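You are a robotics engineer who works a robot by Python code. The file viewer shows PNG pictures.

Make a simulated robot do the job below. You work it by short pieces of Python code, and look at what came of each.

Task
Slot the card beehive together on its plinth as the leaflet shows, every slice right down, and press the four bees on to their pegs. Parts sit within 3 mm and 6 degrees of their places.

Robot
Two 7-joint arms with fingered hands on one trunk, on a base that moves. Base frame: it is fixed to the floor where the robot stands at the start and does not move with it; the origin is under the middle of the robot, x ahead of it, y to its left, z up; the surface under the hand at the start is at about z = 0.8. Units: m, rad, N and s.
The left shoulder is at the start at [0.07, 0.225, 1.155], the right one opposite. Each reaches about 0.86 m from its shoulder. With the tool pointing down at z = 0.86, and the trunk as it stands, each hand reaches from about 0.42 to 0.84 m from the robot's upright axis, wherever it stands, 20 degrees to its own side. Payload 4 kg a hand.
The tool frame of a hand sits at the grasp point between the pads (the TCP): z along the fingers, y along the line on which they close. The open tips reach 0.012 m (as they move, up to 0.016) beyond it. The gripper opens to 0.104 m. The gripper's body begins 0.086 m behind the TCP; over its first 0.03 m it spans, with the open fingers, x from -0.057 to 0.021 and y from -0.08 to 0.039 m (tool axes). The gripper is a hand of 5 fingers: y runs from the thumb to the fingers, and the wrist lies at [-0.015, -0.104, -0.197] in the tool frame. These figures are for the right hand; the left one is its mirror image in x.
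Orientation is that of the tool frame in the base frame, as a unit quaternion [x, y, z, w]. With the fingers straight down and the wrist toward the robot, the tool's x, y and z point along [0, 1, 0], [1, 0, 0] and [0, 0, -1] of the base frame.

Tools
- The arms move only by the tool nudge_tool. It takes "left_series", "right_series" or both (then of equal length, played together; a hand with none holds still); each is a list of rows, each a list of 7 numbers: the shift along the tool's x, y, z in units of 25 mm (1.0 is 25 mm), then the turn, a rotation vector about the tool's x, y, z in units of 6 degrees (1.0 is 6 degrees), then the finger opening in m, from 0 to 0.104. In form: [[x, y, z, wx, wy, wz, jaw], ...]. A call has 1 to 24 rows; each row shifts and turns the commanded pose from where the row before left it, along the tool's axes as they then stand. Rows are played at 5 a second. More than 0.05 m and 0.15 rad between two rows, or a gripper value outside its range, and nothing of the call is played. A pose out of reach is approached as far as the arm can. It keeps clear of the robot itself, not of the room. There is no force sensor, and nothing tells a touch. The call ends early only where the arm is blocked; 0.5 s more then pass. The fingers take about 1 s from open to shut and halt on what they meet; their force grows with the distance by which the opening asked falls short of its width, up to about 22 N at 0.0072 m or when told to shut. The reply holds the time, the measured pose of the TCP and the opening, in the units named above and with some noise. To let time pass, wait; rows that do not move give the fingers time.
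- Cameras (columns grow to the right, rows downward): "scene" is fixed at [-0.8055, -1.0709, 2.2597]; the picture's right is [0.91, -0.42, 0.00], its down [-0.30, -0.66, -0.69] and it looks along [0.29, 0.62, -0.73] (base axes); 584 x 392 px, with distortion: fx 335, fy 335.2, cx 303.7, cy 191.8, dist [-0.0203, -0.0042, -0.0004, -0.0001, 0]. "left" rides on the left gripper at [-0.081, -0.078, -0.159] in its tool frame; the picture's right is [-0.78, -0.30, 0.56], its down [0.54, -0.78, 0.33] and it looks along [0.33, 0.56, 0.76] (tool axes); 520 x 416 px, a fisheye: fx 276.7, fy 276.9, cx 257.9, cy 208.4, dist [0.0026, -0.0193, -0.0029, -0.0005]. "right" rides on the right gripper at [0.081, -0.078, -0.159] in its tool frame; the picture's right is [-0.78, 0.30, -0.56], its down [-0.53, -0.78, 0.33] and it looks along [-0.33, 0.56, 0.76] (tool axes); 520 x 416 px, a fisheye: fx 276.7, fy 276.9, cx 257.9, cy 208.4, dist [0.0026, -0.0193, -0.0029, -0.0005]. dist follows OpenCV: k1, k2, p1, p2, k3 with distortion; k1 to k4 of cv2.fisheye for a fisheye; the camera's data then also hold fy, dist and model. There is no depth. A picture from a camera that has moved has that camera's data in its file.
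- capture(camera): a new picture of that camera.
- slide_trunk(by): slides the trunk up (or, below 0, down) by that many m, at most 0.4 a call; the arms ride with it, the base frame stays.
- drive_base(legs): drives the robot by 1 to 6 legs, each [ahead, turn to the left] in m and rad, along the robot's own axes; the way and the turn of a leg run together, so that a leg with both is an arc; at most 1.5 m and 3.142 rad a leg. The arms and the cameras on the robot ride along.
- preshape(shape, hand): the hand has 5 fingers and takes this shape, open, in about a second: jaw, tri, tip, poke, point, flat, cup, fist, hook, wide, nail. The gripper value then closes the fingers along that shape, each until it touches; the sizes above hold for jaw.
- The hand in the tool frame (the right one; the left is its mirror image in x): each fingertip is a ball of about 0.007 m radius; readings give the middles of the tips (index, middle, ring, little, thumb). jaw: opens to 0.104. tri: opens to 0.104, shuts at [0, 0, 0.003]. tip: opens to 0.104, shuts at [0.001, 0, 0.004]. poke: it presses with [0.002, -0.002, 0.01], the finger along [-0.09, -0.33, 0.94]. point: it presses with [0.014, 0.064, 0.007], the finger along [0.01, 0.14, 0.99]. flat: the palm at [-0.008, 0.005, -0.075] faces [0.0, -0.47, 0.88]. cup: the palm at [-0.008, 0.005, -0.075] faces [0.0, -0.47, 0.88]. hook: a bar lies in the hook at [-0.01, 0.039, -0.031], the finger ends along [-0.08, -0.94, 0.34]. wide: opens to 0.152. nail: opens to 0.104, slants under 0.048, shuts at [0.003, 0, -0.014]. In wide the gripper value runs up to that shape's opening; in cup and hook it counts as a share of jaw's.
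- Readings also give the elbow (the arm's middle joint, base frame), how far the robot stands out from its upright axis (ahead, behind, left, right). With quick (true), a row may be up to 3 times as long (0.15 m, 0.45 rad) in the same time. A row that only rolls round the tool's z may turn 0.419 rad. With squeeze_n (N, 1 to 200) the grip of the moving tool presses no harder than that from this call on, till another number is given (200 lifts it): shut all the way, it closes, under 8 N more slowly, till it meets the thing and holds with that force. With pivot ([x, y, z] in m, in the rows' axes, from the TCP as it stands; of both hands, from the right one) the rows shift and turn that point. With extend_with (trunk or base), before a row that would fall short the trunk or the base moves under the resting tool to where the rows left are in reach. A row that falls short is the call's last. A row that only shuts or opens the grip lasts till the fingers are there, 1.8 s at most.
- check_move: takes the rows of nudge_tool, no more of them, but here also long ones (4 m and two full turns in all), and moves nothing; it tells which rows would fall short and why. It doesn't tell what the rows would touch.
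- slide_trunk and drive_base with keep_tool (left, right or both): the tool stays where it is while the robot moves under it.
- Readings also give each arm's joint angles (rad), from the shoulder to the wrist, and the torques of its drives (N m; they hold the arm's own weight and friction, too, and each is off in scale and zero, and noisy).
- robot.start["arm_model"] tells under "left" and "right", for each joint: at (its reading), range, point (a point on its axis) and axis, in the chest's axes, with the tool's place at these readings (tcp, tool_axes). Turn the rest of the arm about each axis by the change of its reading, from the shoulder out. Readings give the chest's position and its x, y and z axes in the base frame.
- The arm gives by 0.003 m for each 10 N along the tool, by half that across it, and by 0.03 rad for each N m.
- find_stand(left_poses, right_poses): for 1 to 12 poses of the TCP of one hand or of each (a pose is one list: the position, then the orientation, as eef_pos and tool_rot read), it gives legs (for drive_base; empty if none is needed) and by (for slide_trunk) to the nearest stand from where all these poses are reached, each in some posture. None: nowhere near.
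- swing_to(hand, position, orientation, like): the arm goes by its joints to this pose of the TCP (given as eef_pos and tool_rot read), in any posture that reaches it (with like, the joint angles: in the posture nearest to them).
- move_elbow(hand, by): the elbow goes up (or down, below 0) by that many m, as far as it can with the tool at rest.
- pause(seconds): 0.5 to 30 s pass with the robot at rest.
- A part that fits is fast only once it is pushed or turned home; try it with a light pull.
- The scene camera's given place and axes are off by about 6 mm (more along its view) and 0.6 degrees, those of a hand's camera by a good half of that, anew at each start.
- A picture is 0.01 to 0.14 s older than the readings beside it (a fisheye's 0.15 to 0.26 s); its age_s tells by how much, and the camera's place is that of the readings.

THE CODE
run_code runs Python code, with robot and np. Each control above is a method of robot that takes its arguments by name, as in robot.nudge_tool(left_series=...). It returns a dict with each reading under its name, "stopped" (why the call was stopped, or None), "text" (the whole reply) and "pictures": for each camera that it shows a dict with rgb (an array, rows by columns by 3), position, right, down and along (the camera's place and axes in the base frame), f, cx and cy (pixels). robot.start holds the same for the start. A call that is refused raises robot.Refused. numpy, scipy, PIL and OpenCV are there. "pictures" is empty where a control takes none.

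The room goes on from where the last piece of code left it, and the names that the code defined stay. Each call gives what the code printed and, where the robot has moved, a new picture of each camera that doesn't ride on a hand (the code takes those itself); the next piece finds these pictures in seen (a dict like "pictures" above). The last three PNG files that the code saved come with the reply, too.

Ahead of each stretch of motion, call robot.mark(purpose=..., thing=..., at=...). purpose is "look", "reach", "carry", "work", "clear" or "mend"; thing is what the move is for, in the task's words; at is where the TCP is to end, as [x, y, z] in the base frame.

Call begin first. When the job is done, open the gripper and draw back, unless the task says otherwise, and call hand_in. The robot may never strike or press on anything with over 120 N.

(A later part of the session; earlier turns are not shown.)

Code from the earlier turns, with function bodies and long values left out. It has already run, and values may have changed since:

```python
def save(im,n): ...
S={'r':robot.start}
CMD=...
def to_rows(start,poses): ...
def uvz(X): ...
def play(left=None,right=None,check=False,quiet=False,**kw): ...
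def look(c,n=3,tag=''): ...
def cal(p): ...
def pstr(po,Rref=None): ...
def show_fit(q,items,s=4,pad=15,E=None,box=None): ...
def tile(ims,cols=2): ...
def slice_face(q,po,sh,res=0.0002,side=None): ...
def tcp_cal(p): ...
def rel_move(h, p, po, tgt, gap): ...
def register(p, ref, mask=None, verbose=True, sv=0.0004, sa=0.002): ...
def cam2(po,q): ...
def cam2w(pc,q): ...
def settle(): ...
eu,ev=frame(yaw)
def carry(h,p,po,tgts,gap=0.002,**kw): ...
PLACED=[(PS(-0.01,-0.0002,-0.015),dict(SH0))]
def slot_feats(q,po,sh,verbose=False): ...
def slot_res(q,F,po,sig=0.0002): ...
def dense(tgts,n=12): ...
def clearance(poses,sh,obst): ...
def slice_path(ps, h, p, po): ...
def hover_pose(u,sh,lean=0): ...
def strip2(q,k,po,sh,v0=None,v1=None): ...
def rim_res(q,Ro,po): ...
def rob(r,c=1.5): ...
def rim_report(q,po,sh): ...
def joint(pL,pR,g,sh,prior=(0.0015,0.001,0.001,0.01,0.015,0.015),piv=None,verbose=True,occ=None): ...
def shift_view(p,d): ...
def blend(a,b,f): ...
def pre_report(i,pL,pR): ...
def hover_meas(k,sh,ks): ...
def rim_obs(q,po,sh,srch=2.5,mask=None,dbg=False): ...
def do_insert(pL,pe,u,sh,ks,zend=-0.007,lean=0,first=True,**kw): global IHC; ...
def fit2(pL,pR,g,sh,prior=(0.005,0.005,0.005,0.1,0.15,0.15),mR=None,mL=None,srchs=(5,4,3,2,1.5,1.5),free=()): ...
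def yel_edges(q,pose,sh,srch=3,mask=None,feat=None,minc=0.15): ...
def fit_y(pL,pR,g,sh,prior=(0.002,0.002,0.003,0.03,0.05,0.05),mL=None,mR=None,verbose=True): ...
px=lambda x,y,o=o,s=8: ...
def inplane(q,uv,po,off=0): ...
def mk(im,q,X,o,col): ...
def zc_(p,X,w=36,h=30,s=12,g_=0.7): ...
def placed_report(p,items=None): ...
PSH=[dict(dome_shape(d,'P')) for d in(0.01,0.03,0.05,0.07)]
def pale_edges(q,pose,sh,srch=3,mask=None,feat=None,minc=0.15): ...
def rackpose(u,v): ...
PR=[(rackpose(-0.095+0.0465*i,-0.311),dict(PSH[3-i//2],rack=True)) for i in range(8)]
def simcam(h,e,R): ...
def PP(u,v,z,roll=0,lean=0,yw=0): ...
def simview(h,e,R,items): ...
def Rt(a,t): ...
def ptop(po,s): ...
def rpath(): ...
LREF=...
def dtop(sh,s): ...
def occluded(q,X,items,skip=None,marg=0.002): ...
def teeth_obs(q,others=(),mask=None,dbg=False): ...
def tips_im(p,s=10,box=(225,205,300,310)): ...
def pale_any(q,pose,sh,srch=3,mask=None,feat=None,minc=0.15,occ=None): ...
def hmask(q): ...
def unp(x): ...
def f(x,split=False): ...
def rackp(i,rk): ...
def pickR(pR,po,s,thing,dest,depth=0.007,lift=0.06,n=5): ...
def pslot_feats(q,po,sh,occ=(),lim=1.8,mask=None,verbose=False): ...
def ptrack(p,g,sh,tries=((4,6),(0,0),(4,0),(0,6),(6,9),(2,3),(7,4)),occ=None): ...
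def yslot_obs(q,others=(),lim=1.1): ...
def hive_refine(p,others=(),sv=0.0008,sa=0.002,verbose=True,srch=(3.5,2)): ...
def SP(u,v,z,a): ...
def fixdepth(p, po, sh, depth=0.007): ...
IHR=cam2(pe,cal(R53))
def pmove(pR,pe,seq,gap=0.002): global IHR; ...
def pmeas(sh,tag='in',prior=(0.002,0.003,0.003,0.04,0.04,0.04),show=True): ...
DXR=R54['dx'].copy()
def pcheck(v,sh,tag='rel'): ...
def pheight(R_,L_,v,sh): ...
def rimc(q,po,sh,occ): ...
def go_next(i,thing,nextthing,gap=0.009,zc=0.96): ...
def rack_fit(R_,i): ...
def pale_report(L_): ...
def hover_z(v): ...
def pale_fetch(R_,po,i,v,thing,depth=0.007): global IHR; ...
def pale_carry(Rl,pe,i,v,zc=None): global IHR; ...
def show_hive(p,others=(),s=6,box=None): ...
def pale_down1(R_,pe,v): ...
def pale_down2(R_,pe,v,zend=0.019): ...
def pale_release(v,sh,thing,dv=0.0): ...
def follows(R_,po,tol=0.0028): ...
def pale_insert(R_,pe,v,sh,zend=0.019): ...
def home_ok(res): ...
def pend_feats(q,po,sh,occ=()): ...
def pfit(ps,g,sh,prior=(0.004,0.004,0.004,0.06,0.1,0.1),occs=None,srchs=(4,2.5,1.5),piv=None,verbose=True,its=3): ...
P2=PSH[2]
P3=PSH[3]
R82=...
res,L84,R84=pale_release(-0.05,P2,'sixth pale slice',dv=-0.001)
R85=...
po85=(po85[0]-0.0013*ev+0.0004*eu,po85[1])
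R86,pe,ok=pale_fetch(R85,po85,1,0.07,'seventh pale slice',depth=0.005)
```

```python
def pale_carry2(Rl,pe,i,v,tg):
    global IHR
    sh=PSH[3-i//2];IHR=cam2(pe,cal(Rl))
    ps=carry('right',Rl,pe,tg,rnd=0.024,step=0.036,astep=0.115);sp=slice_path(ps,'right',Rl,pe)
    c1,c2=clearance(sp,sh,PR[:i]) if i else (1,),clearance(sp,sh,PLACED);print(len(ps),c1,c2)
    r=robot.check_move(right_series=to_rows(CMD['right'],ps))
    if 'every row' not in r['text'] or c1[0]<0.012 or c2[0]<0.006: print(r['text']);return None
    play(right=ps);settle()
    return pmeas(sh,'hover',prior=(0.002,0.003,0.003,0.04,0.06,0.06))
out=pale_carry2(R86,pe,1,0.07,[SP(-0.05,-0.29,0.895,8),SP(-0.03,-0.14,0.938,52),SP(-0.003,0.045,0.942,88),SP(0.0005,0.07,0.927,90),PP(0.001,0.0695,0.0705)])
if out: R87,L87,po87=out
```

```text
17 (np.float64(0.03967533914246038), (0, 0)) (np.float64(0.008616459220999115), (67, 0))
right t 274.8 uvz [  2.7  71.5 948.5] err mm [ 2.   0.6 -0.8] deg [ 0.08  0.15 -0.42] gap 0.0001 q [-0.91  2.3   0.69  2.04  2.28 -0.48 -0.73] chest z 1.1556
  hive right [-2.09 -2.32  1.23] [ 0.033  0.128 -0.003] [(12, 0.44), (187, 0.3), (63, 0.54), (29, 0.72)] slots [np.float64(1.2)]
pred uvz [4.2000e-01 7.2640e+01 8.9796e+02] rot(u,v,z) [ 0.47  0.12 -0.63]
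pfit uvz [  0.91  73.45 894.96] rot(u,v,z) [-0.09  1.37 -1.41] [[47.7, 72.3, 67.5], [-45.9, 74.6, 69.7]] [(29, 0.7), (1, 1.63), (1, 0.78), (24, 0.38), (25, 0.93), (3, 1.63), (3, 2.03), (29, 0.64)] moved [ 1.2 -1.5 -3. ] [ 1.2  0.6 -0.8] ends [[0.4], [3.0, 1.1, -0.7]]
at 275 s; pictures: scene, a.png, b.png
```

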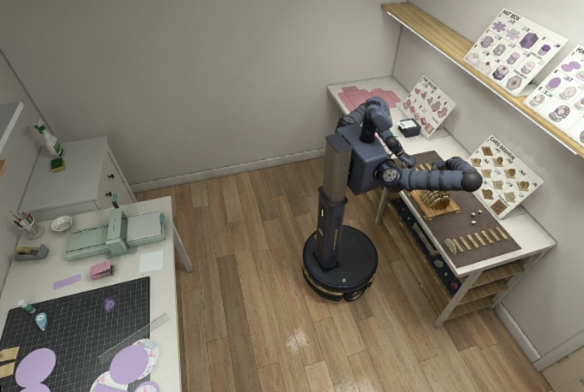

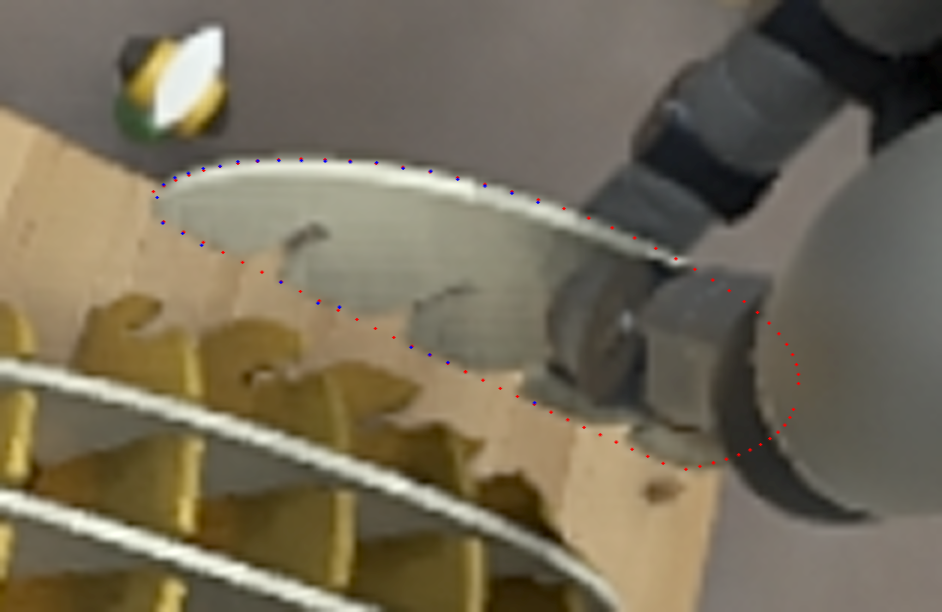

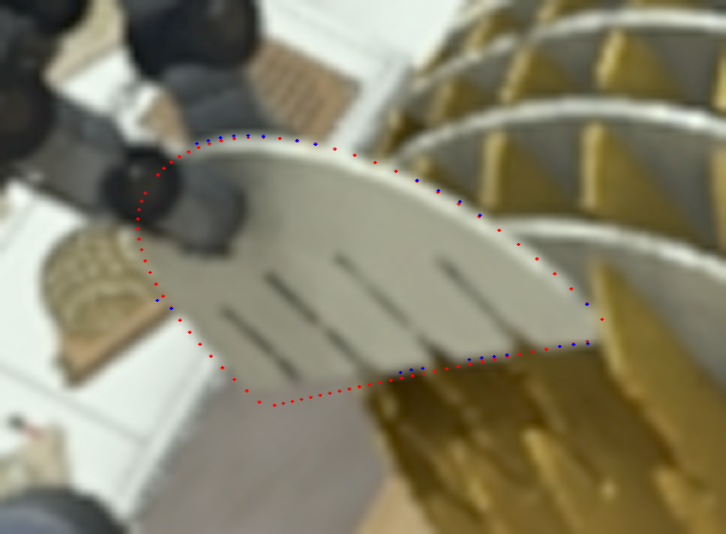

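```python
save(tile([slice_face(cal(L87),po87,P3,res=0.00015),slice_face(cal(R87),po87,P3,res=0.00015)]),'a.png')
for sh in (dict(P3,w=0.046,k=0.0555/0.046),dict(P3,w=0.0468,k=0.054/0.0468),dict(P3,w=0.046,k=0.054/0.046)):
    pfit([R87,L87],po87,sh,prior=(0.003,0.003,0.003,0.04,0.06,0.06),srchs=(3,2,1.5,1.5),occs=[PLACED,PLACED])
save(show_hive(L87,[(po87,P3)],7),'b.png')
```

```text
pfit uvz [3.0000e-01 7.3300e+01 8.9527e+02] rot(u,v,z) [-0.2   0.78 -1.55] [[46.3, 72.1, 68.3], [-45.7, 74.5, 69.6]] [(30, 0.68), (1, 2.33), (1, 1.48), (24, 0.39), (25, 0.86), (2, 2.55), (4, 1.91), (29, 0.68)] moved [-0.1  1.1  0.3] [-0.6  0.1 -0.1] ends [[1.0], [2.6, 1.5, 1.1, -0.4]]
pfit uvz [  1.45  72.97 896.56] rot(u,v,z) [-0.43 -1.24 -1.93] [[48.2, 71.4, 71.2], [-45.3, 74.5, 69.2]] [(32, 0.65), (2, 1.42), (1, 1.6), (25, 0.35), (23, 0.81), (2, 2.24), (4, 0.96), (30, 0.5)] moved [-0.2  1.5  1.6] [-2.6  0.3 -0.5] ends [[1.2], [0.4, 0.2, 0.8, -0.2]]
pfit uvz [5.9000e-01 7.3070e+01 8.9634e+02] rot(u,v,z) [-0.37 -0.89 -1.81] [[46.6, 71.6, 70.7], [-45.4, 74.5, 69.3]] [(29, 0.64), (1, 2.36), (1, 1.77), (25, 0.34), (24, 0.77), (2, 2.73), (4, 1.23), (29, 0.58)] moved [-0.2  2.1  1.3] [-2.3  0.2 -0.4] ends [[1.4], [1.1, 0.6, 1.0, -0.0]]
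at 275 s; pictures: a.png, b.png
```

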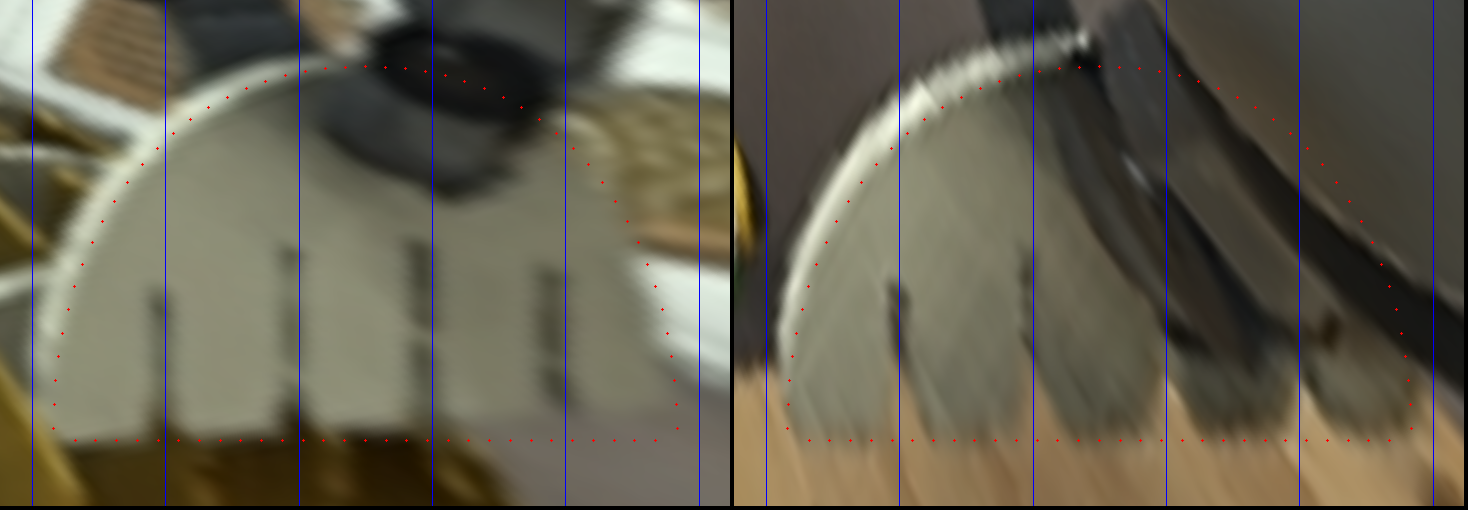

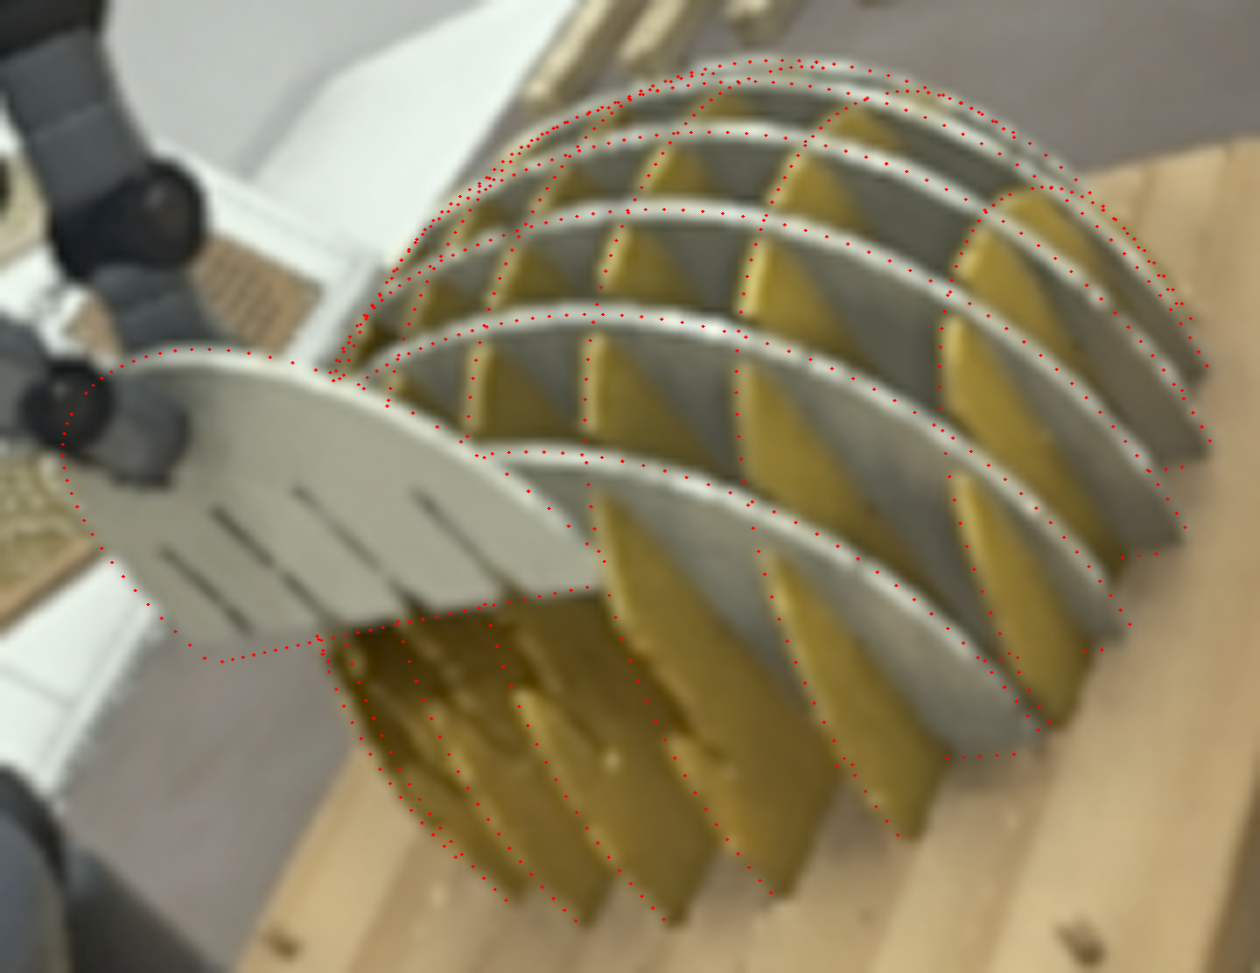

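```python
P3=dict(P3,k=0.0545/0.0468);PSH[3]=P3
pe=PP(0.001,0.07305,0.0700,roll=-1.0,lean=0.4,yw=-1.85);print(pstr(pe))
pmove(R87,pe,[blend(pe,PP(0,0.0695,0.065),0.65)]+[PP(0,vv,z) for vv,z in((0.0695,0.063),(0.0695,0.058),(0.0695,0.052),(0.0696,0.046),(0.0698,0.040),(0.07,0.035),(0.07,0.0315))])
R88,L88,po88=pmeas(P3,prior=(0.002,0.002,0.004,0.02,0.03,0.03));follows(R88,po88)
```

```text
uvz [  1.    73.05 896.33] rot(u,v,z) [-0.42 -0.99 -1.85]
right t 277.4 uvz [9.000e-01 6.930e+01 9.109e+02] err mm [0.5 2.  0.1] deg [-0.05  0.19 -0.28] gap 0.0001 q [-1.04  2.29  0.71  2.01  2.27 -0.45 -0.82] chest z 1.1556
  hive right [-1.7  -1.47  1.74] [ 0.109  0.04  -0.007] [(10, 0.36), (165, 0.36), (29, 0.51), (26, 0.91)] slots []
pred uvz [-3.2000e-01  7.0100e+01  8.5668e+02] rot(u,v,z) [-0.08  0.05  0.18]
pfit uvz [6.0000e-02 7.0020e+01 8.5669e+02] rot(u,v,z) [0.02 0.79 0.09] [[46.9, 70.1, 29.7], [-46.7, 69.9, 31.0]] [(22, 0.73), 0, 0, (25, 0.36), (34, 0.72), 0, (4, 1.13), (29, 0.65)] moved [-0.2 -1.   0. ] [ 0.7 -0.1 -0.1] ends [[], [0.8, -0.7, 0.3, 0.4]]
  follows dz 0.0 da 0.7
at 278 s; pictures: scene, a.png, b.png
```

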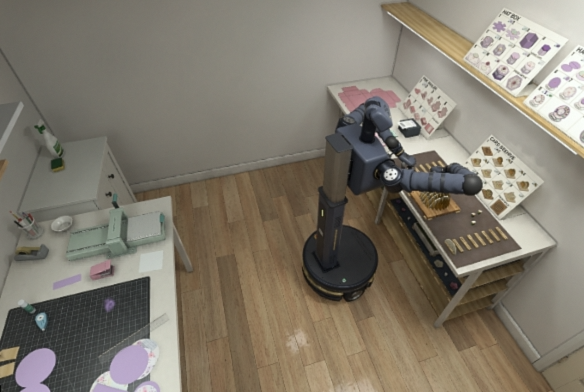

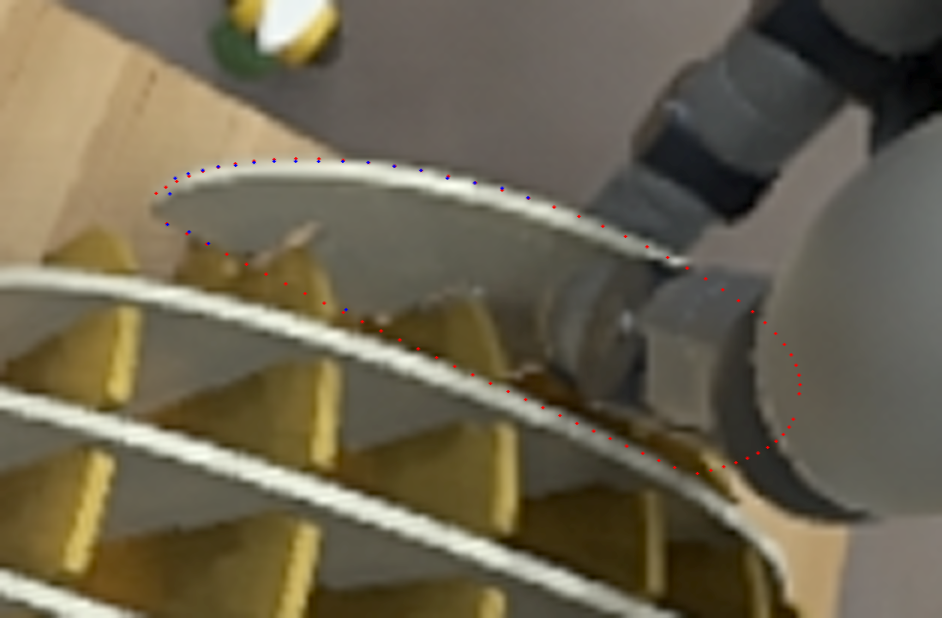

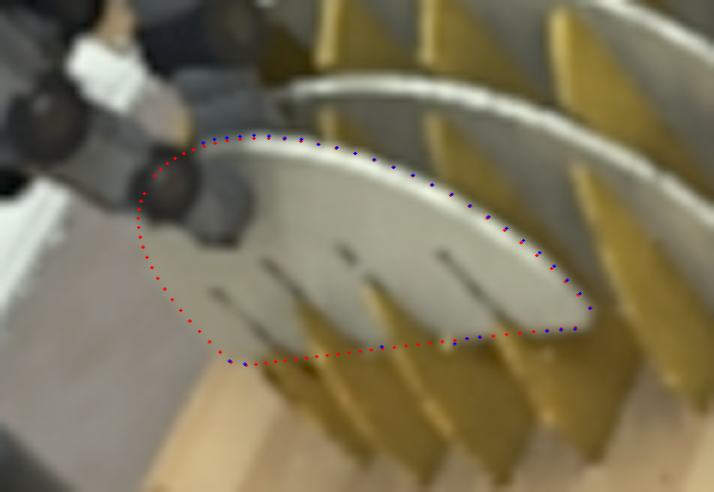

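```python
pe=blend(cam2w(IHR,cal(R88)),po88,0.3)
seq=[PP(0,0.07,z) for z in(0.028,0.0255,0.0238)]
r=robot.check_move(right_series=to_rows(CMD['right'],[rel_move('right',R88,pe,t,0.002) for t in seq]));print(r['text'][:100])
pmove(R88,pe,seq)
R89,L89,po89=pmeas(P3,prior=(0.002,0.002,0.004,0.02,0.03,0.03))
if follows(R89,po89): res,L90,R90=pale_release(0.07,P3,'seventh pale slice',dv=0.003)
```

```text
every row is in reach
right fingertips at the last pose, as now bent (base frame): [[0.457, -0.137, 
right t 278.8 uvz [  1.2  67.9 903.4] err mm [ 0.6  0.7 -0.8] deg [-0.11  0.01 -0.25] gap 0.0001 q [-1.04  2.29  0.7   2.01  2.25 -0.43 -0.82] chest z 1.1556
  hive right [-2.18 -0.69  2.09] [0.077 0.035 0.035] [(11, 0.5), (148, 0.35), (29, 0.74), (23, 0.74)] slots []
pred uvz [-2.8000e-01  6.9870e+01  8.4998e+02] rot(u,v,z) [-0.24 -0.22  0.21]
pfit uvz [3.6000e-01 6.9490e+01 8.5006e+02] rot(u,v,z) [-0.55 -0.31 -0.04] [[47.2, 69.5, 24.0], [-46.4, 69.5, 23.5]] [(19, 0.78), 0, 0, (25, 0.46), (34, 0.74), 0, (1, 0.69), (32, 0.57)] moved [-0.1 -0.6  0.1] [-0.1  0.3 -0.3] ends [[], [0.3]]
  follows dz 0.1 da 0.4
rim height [(20, 1.42), (20, 0.87)]
at 280 s; pictures: scene, a.png, b.png, c.png
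```

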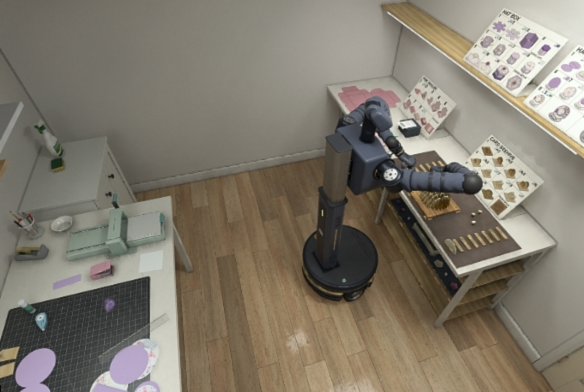

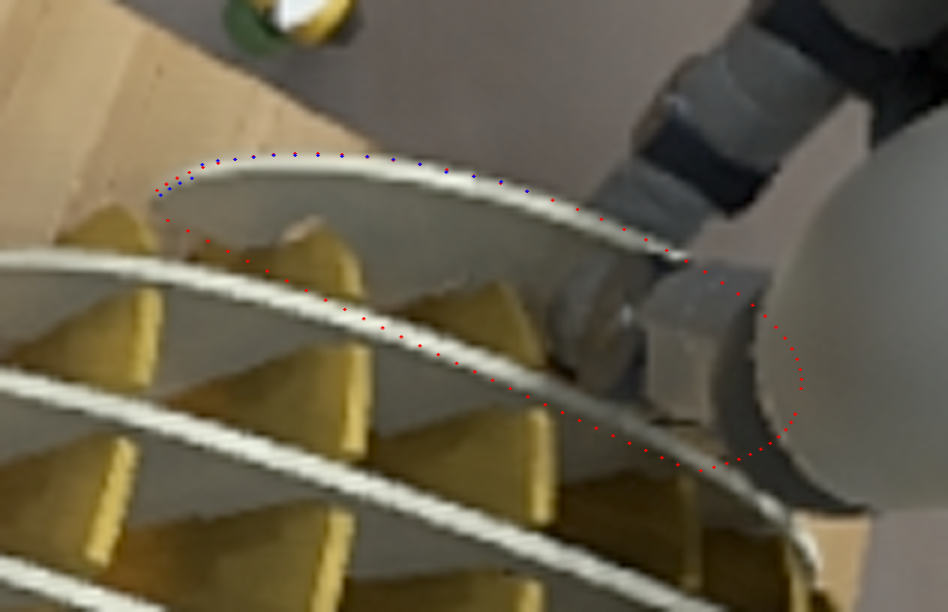

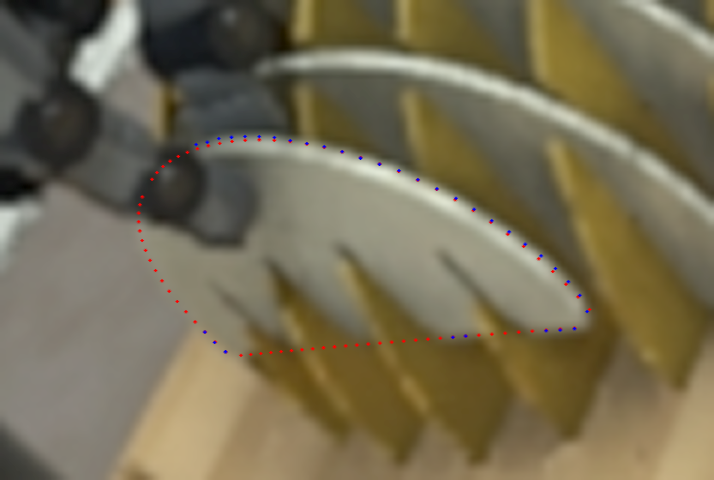

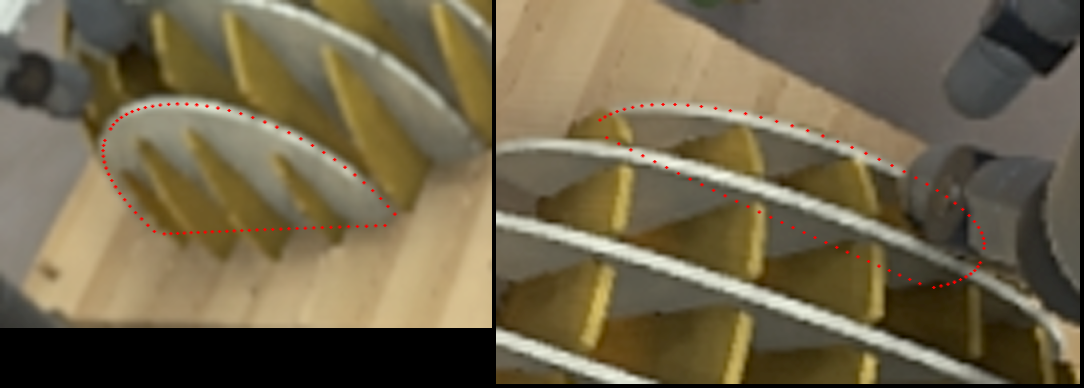

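```python
PLACED.append((PP(0,0.07,0),P3))
R91,L91=go_next(0,'seventh pale slice','eighth pale slice',zc=0.96)
if R91: pale_report(L91);po91=rack_fit(R91,0);print(S['r']['right_elbow'])
```

```text
right t 284.1 uvz [ -94.1 -312.3  882.1] err mm [-1.4  0.5 -1.3] deg [-0.04 -0.   -0.07] gap 0.0151 q [ 0.04  2.29 -1.09  2.22  2.21  0.23 -0.2 ] chest z 1.1557
  pale 10 36 0.9
  pale -10 36 1.1
  pale 30 35 1.19
  pale -30 32 1.43
  pale 50 30 0.69
  pale -50 12 -0.79
  pale 70 20 1.52
pfit uvz [ -93.56 -311.54  806.93] rot(u,v,z) [ 0.05 -1.11  0.09] [[-93.5, -358.3, -19.4], [-93.6, -264.7, -19.4]] [(21, 0.49), (2, 0.35), (2, 0.91), (24, 0.25)] moved [-0.7  0.   0. ] [ 0.  -1.8  0. ] ends [[0.9, 0.4]]
[-0.09464744 -0.31158615  0.86291959] [-0.09362576 -0.31160558  0.86290422] [-0.09235696 -0.31179121  0.88180147]
[0.071, -0.4869, 1.3599]
at 285 s; pictures: scene, a.png, b.png
```

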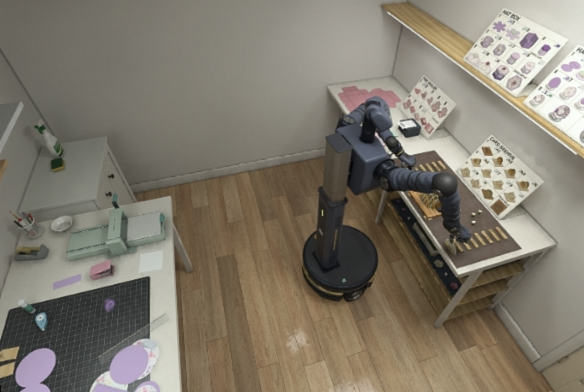

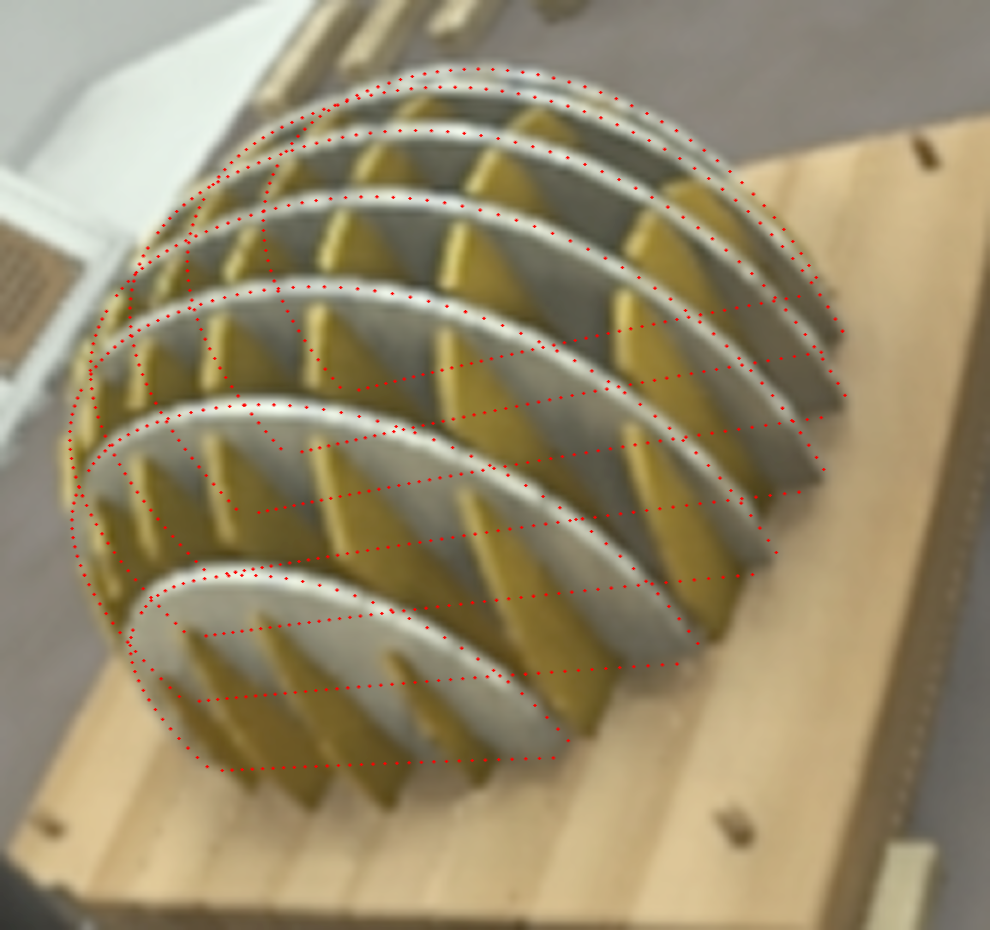

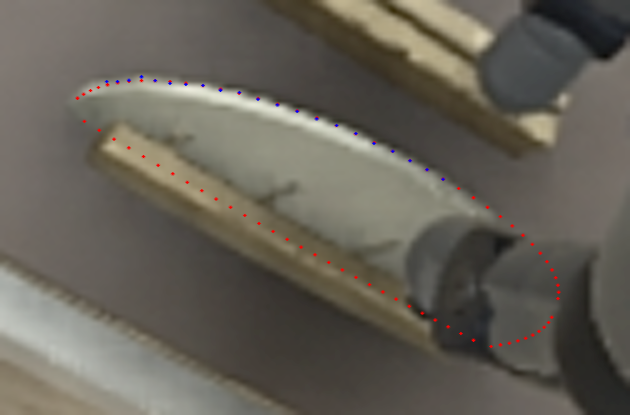

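```python
po91=(po91[0]+0.0008*ev,po91[1])
R92,pe,ok=pale_fetch(R91,po91,0,-0.07,'eighth pale slice',depth=0.005)
if ok:
    out=pale_carry2(R92,pe,0,-0.07,[SP(-0.085,-0.27,0.89,18),SP(-0.035,-0.16,0.913,62),SP(-0.002,-0.088,0.914,88),PP(0.001,-0.0715,0.0715)])
    if out: R93,L93,po93=out
```

```text
[0.002, 0.0048, 0.0043] [0.0008, -0.0079, 0.0029] 0.0
right t 288.0 uvz [ -94.3 -311.2  917.6] err mm [-0.4  1.  -1.9] deg [-0.02  0.33 -0.31] gap 0.0 q [ 0.18  2.37 -1.1   2.24  2.16  0.1  -0.13] chest z 1.1556
pfit uvz [ -99.3  -312.8   867.93] rot(u,v,z) [0.78 2.72 5.75] [[-94.6, -359.4, 40.8], [-104.0, -266.2, 42.3]] [(28, 0.43), (2, 0.78), (1, 0.14), (24, 0.23)] moved [-0.1  0.1  0.3] [-0. -0. -0.] ends [[-0.1]]
16 (1,) (np.float64(0.010625073818471845), (63, 1))
right t 292.1 uvz [  1.5 -65.6 949.3] err mm [ 1.3  1.  -0.8] deg [ 0.21  0.1  -0.34] gap 0.0 q [ 0.76  1.28 -0.67  1.96  1.9  -1.24 -0.8 ] chest z 1.156
  hive right [-1.9  -1.58  0.83] [ 0.02   0.073 -0.106] [(11, 0.35), (125, 0.29), (39, 0.98), (16, 0.61)] slots [np.float64(-0.3), np.float64(-0.1), np.float64(-0.7)]
pred uvz [-6.2000e-01 -6.8390e+01  8.9827e+02] rot(u,v,z) [ 0.54  0.04 -0.3 ]
pfit uvz [-2.8000e-01 -6.7280e+01  8.9521e+02] rot(u,v,z) [-0.17 -0.64 -1.59] [[46.5, -68.6, 69.4], [-47.1, -66.0, 68.4]] [(21, 0.36), (1, 1.22), (1, 0.55), (23, 0.39), (15, 1.26), 0, (4, 1.08), (24, 0.67)] moved [ 1.6  0.2 -3.1] [-0.7  0.7 -1.3] ends [[0.2], [0.3, 0.1, 0.2, -2.9]]
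at 293 s; pictures: scene, c.png, a.png, b.png
```

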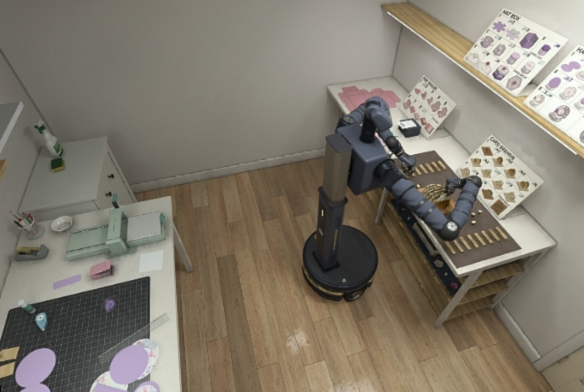

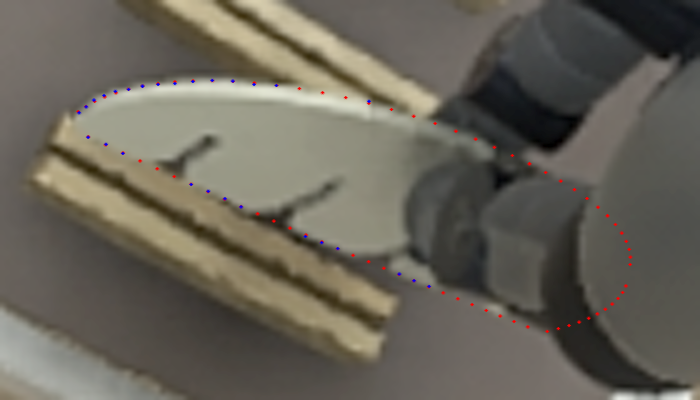

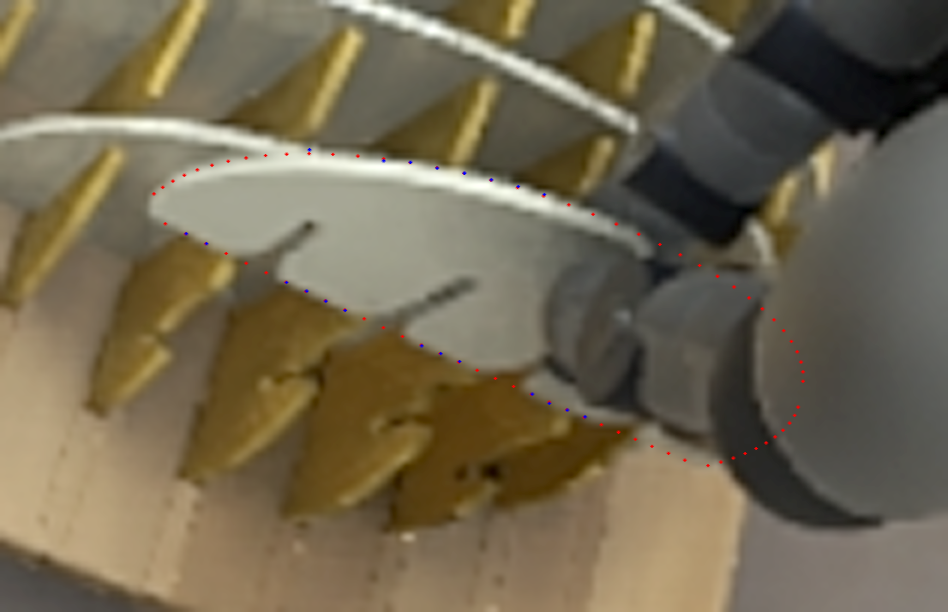

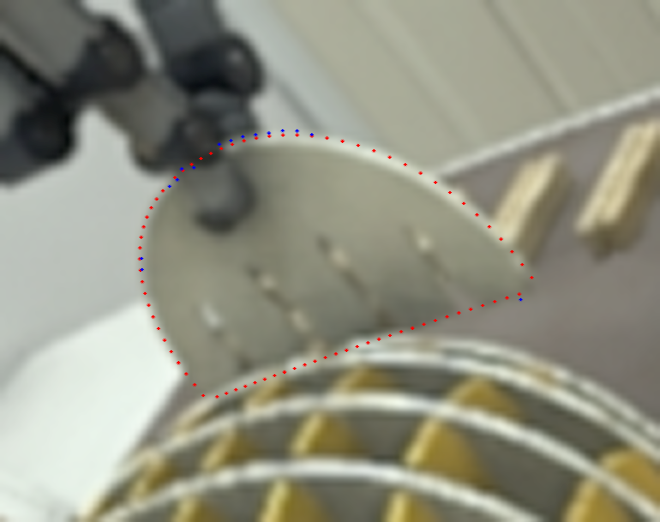

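```python
pe=PP(-0.0003,-0.0675,0.0693,roll=-0.4,lean=0.1,yw=-1.4);print(pstr(pe))
pmove(R93,pe,[blend(pe,PP(0,-0.0695,0.065),0.65)]+[PP(0,-vv,z) for vv,z in((0.0695,0.063),(0.0695,0.058),(0.0695,0.052),(0.0696,0.046),(0.0698,0.040),(0.07,0.035),(0.07,0.0315))])
R94,L94,po94=pmeas(P3,prior=(0.002,0.002,0.004,0.02,0.03,0.03));follows(R94,po94)
```

```text
uvz [-3.0000e-01 -6.7500e+01  8.9563e+02] rot(u,v,z) [-0.1 -0.4 -1.4]
right t 294.7 uvz [  1.7 -70.1 911.1] err mm [ 0.6 -0.8 -1.2] deg [ 0.19  0.02 -0.12] gap 0.0 q [ 0.68  1.27 -0.7   1.93  1.88 -1.19 -0.9 ] chest z 1.156
  hive right [-0.66 -1.04  1.51] [-0.015  0.034 -0.031] [(10, 0.31), (107, 0.27), (16, 0.9), (12, 0.72)] slots []
pred uvz [-5.0000e-02 -6.9610e+01  8.5829e+02] rot(u,v,z) [ 0.09 -0.13  0.34]
pfit uvz [-4.7000e-01 -6.9460e+01  8.5786e+02] rot(u,v,z) [-0.49  1.05  0.41] [[46.3, -69.1, 30.7], [-47.3, -69.8, 32.4]] [(21, 0.27), 0, (1, 0.28), (25, 0.27), (9, 1.53), 0, 0, (29, 0.39)] moved [ 0.6 -0.5 -0.4] [1.2 0.6 0.1] ends [[0.2], []]
  follows dz -0.4 da 1.3
at 295 s; pictures: scene, a.png, b.png
```

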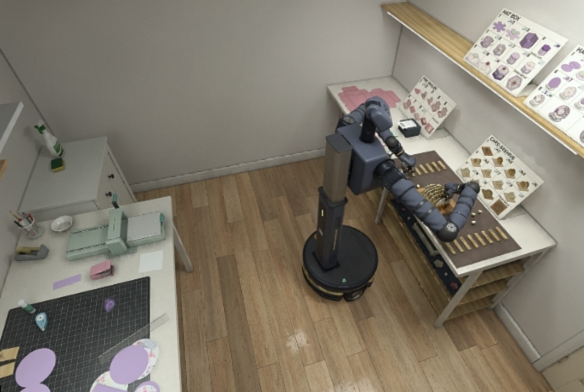

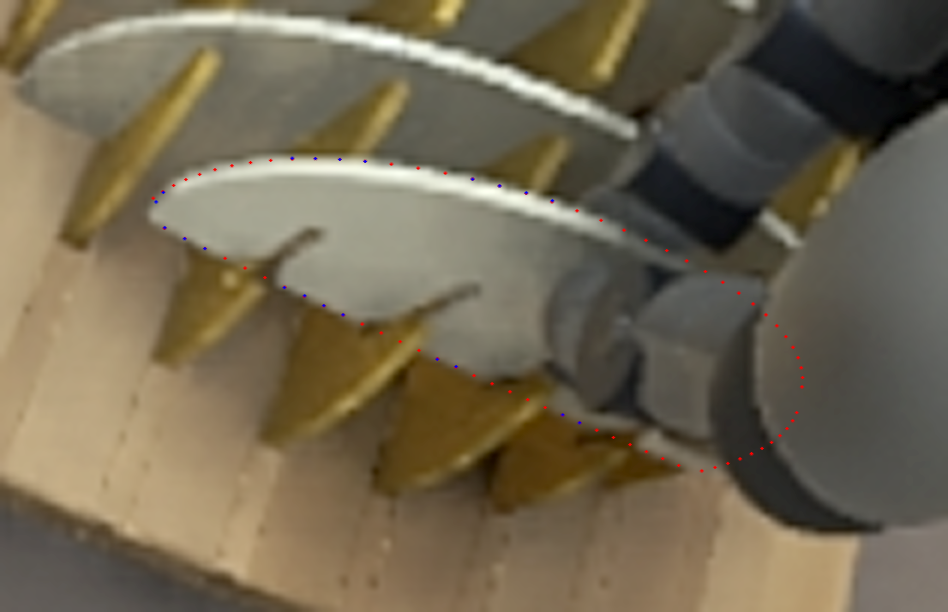

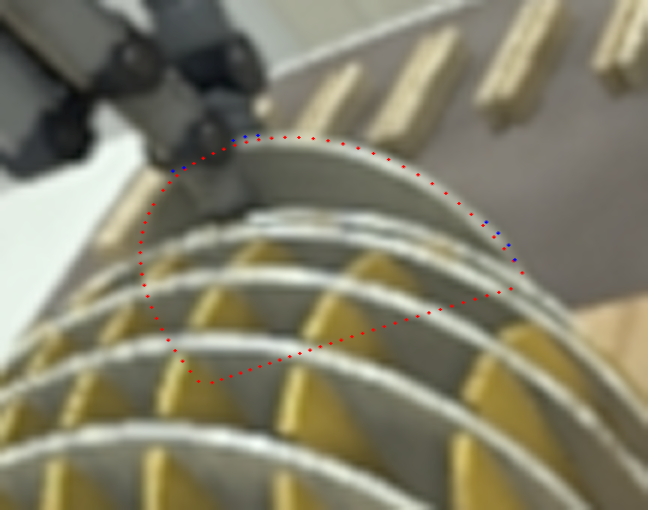

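```python
pe=blend(cam2w(IHR,cal(R94)),po94,0.3)
pmove(R94,pe,[PP(0,-0.07,z) for z in(0.029,0.0265,0.025)])
R95,L95,po95=pmeas(P3,prior=(0.002,0.002,0.004,0.02,0.03,0.03))
if follows(R95,po95):
    res,L96,R96=pale_release(-0.07,P3,'eighth pale slice',dv=-0.003)
    save(show_hive(R96,[(PP(0,-0.07,0),P3)],5),'b.png')
```

```text
right t 296.1 uvz [  1.  -70.1 903.8] err mm [ 0.  -0.2 -1.7] deg [ 0.03  0.28 -0.22] gap 0.0 q [ 0.66  1.27 -0.7   1.92  1.87 -1.17 -0.9 ] chest z 1.156
  hive right [-2.29 -1.17  1.  ] [ 0.046  0.009 -0.019] [(10, 0.45), (107, 0.25), (17, 0.82), (13, 0.74)] slots []
pred uvz [ 1.8000e-01 -7.0070e+01  8.5112e+02] rot(u,v,z) [-0.14  0.32 -0.11]
pfit uvz [-5.600e-01 -7.009e+01  8.509e+02] rot(u,v,z) [-0.76  1.57  0.  ] [[46.2, -70.1, 23.3], [-47.3, -70.1, 25.9]] [(22, 0.44), 0, (1, 0.04), (24, 0.22), (9, 1.31), 0, 0, (24, 0.41)] moved [ 0.5 -0.2 -0.2] [1.3 0.6 0.1] ends [[0.0], []]
  follows dz -0.2 da 1.4
rim height [(0, None), (0, None)]
at 298 s; pictures: scene, a.png, c.png, b.png
```

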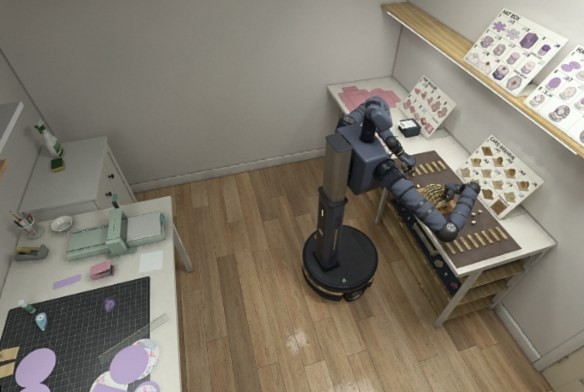

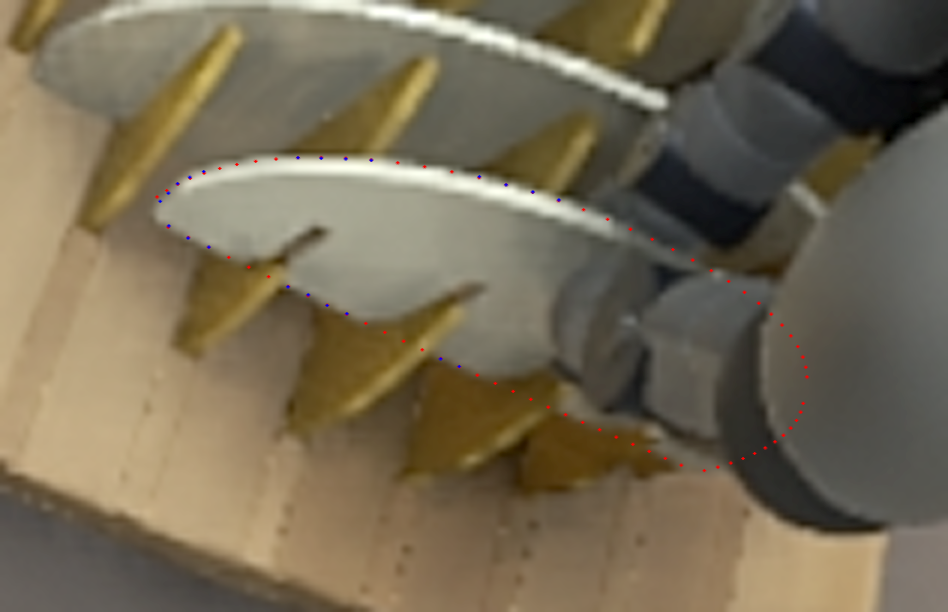

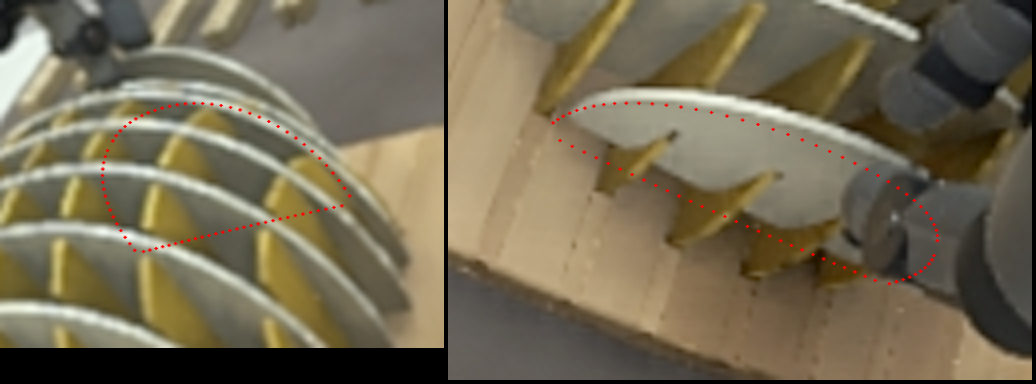

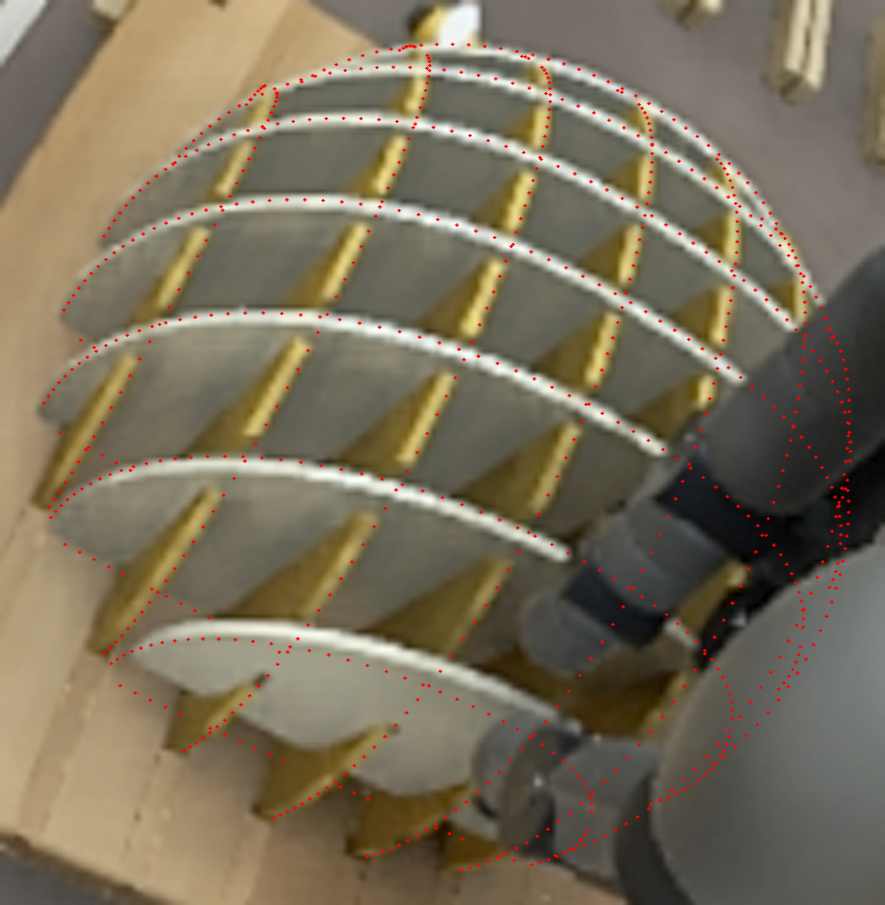

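```python
settle()
R97=look('right',4,'rel');L97=look('left',4,'rel');register(L97,LREF,verbose=False)
R97['dx']=DXR.copy();hive_refine(R97,[(PP(0,-0.07,0.012),P3)],sv=0.0015,sa=0.002,srch=(2.5,2))
best=None
for z in (0,0.006,0.012,0.016,0.02):
    po,E,sc=pfit([R97,L97],PP(0,-0.07,z),P3,prior=(0.001,0.001,0.004,0.04,0.02,0.02),srchs=(3,2,1.5),occs=[PLACED,PLACED],verbose=False);print(z,sc,pstr(po))
    if best is None or sc>best[0]: best=(sc,po)
po97=best[1]
save(show_fit(cal(R97),[(po97,P3)],8,pad=20),'a.png');save(show_fit(cal(L97),[(po97,P3)],8,pad=20),'b.png')
print(uvz(tcp_cal(R97)[0]),S['r']['right_fingertips'])
```

```text
hive right [-2.08 -1.44  1.39] [ 0.104 -0.064  0.003] [(9, 0.31), (104, 0.24), (10, 0.74), (12, 0.63)] slots []
0 51 uvz [ 6.6000e-01 -6.9210e+01  8.3666e+02] rot(u,v,z) [ 0.37  0.42 -0.27]
0.006 61 uvz [-8.0000e-02 -7.0230e+01  8.3917e+02] rot(u,v,z) [ 0.25  2.43 -0.22]
0.012 61 uvz [-1.9000e-01 -7.0460e+01  8.3976e+02] rot(u,v,z) [ 0.32  2.44 -0.26]
0.016 60 uvz [ 4.0000e-02 -6.9850e+01  8.3908e+02] rot(u,v,z) [0.51 1.62 0.1 ]
0.02 90 uvz [ -1.7  -73.62 846.92] rot(u,v,z) [ 0.54  3.84 -0.88]
[ 2.54598536e-05 -7.07232489e-02  9.10085453e-01] [[0.0015, 0.012, 0.0036], [-0.0089, -0.0037, -0.0469], [-0.0247, -0.007, -0.0552], [-0.037, -0.0084, -0.0623], [-0.0003, -0.0132, 0.0027]]
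at 298 s; pictures: scene, a.png, b.png
```

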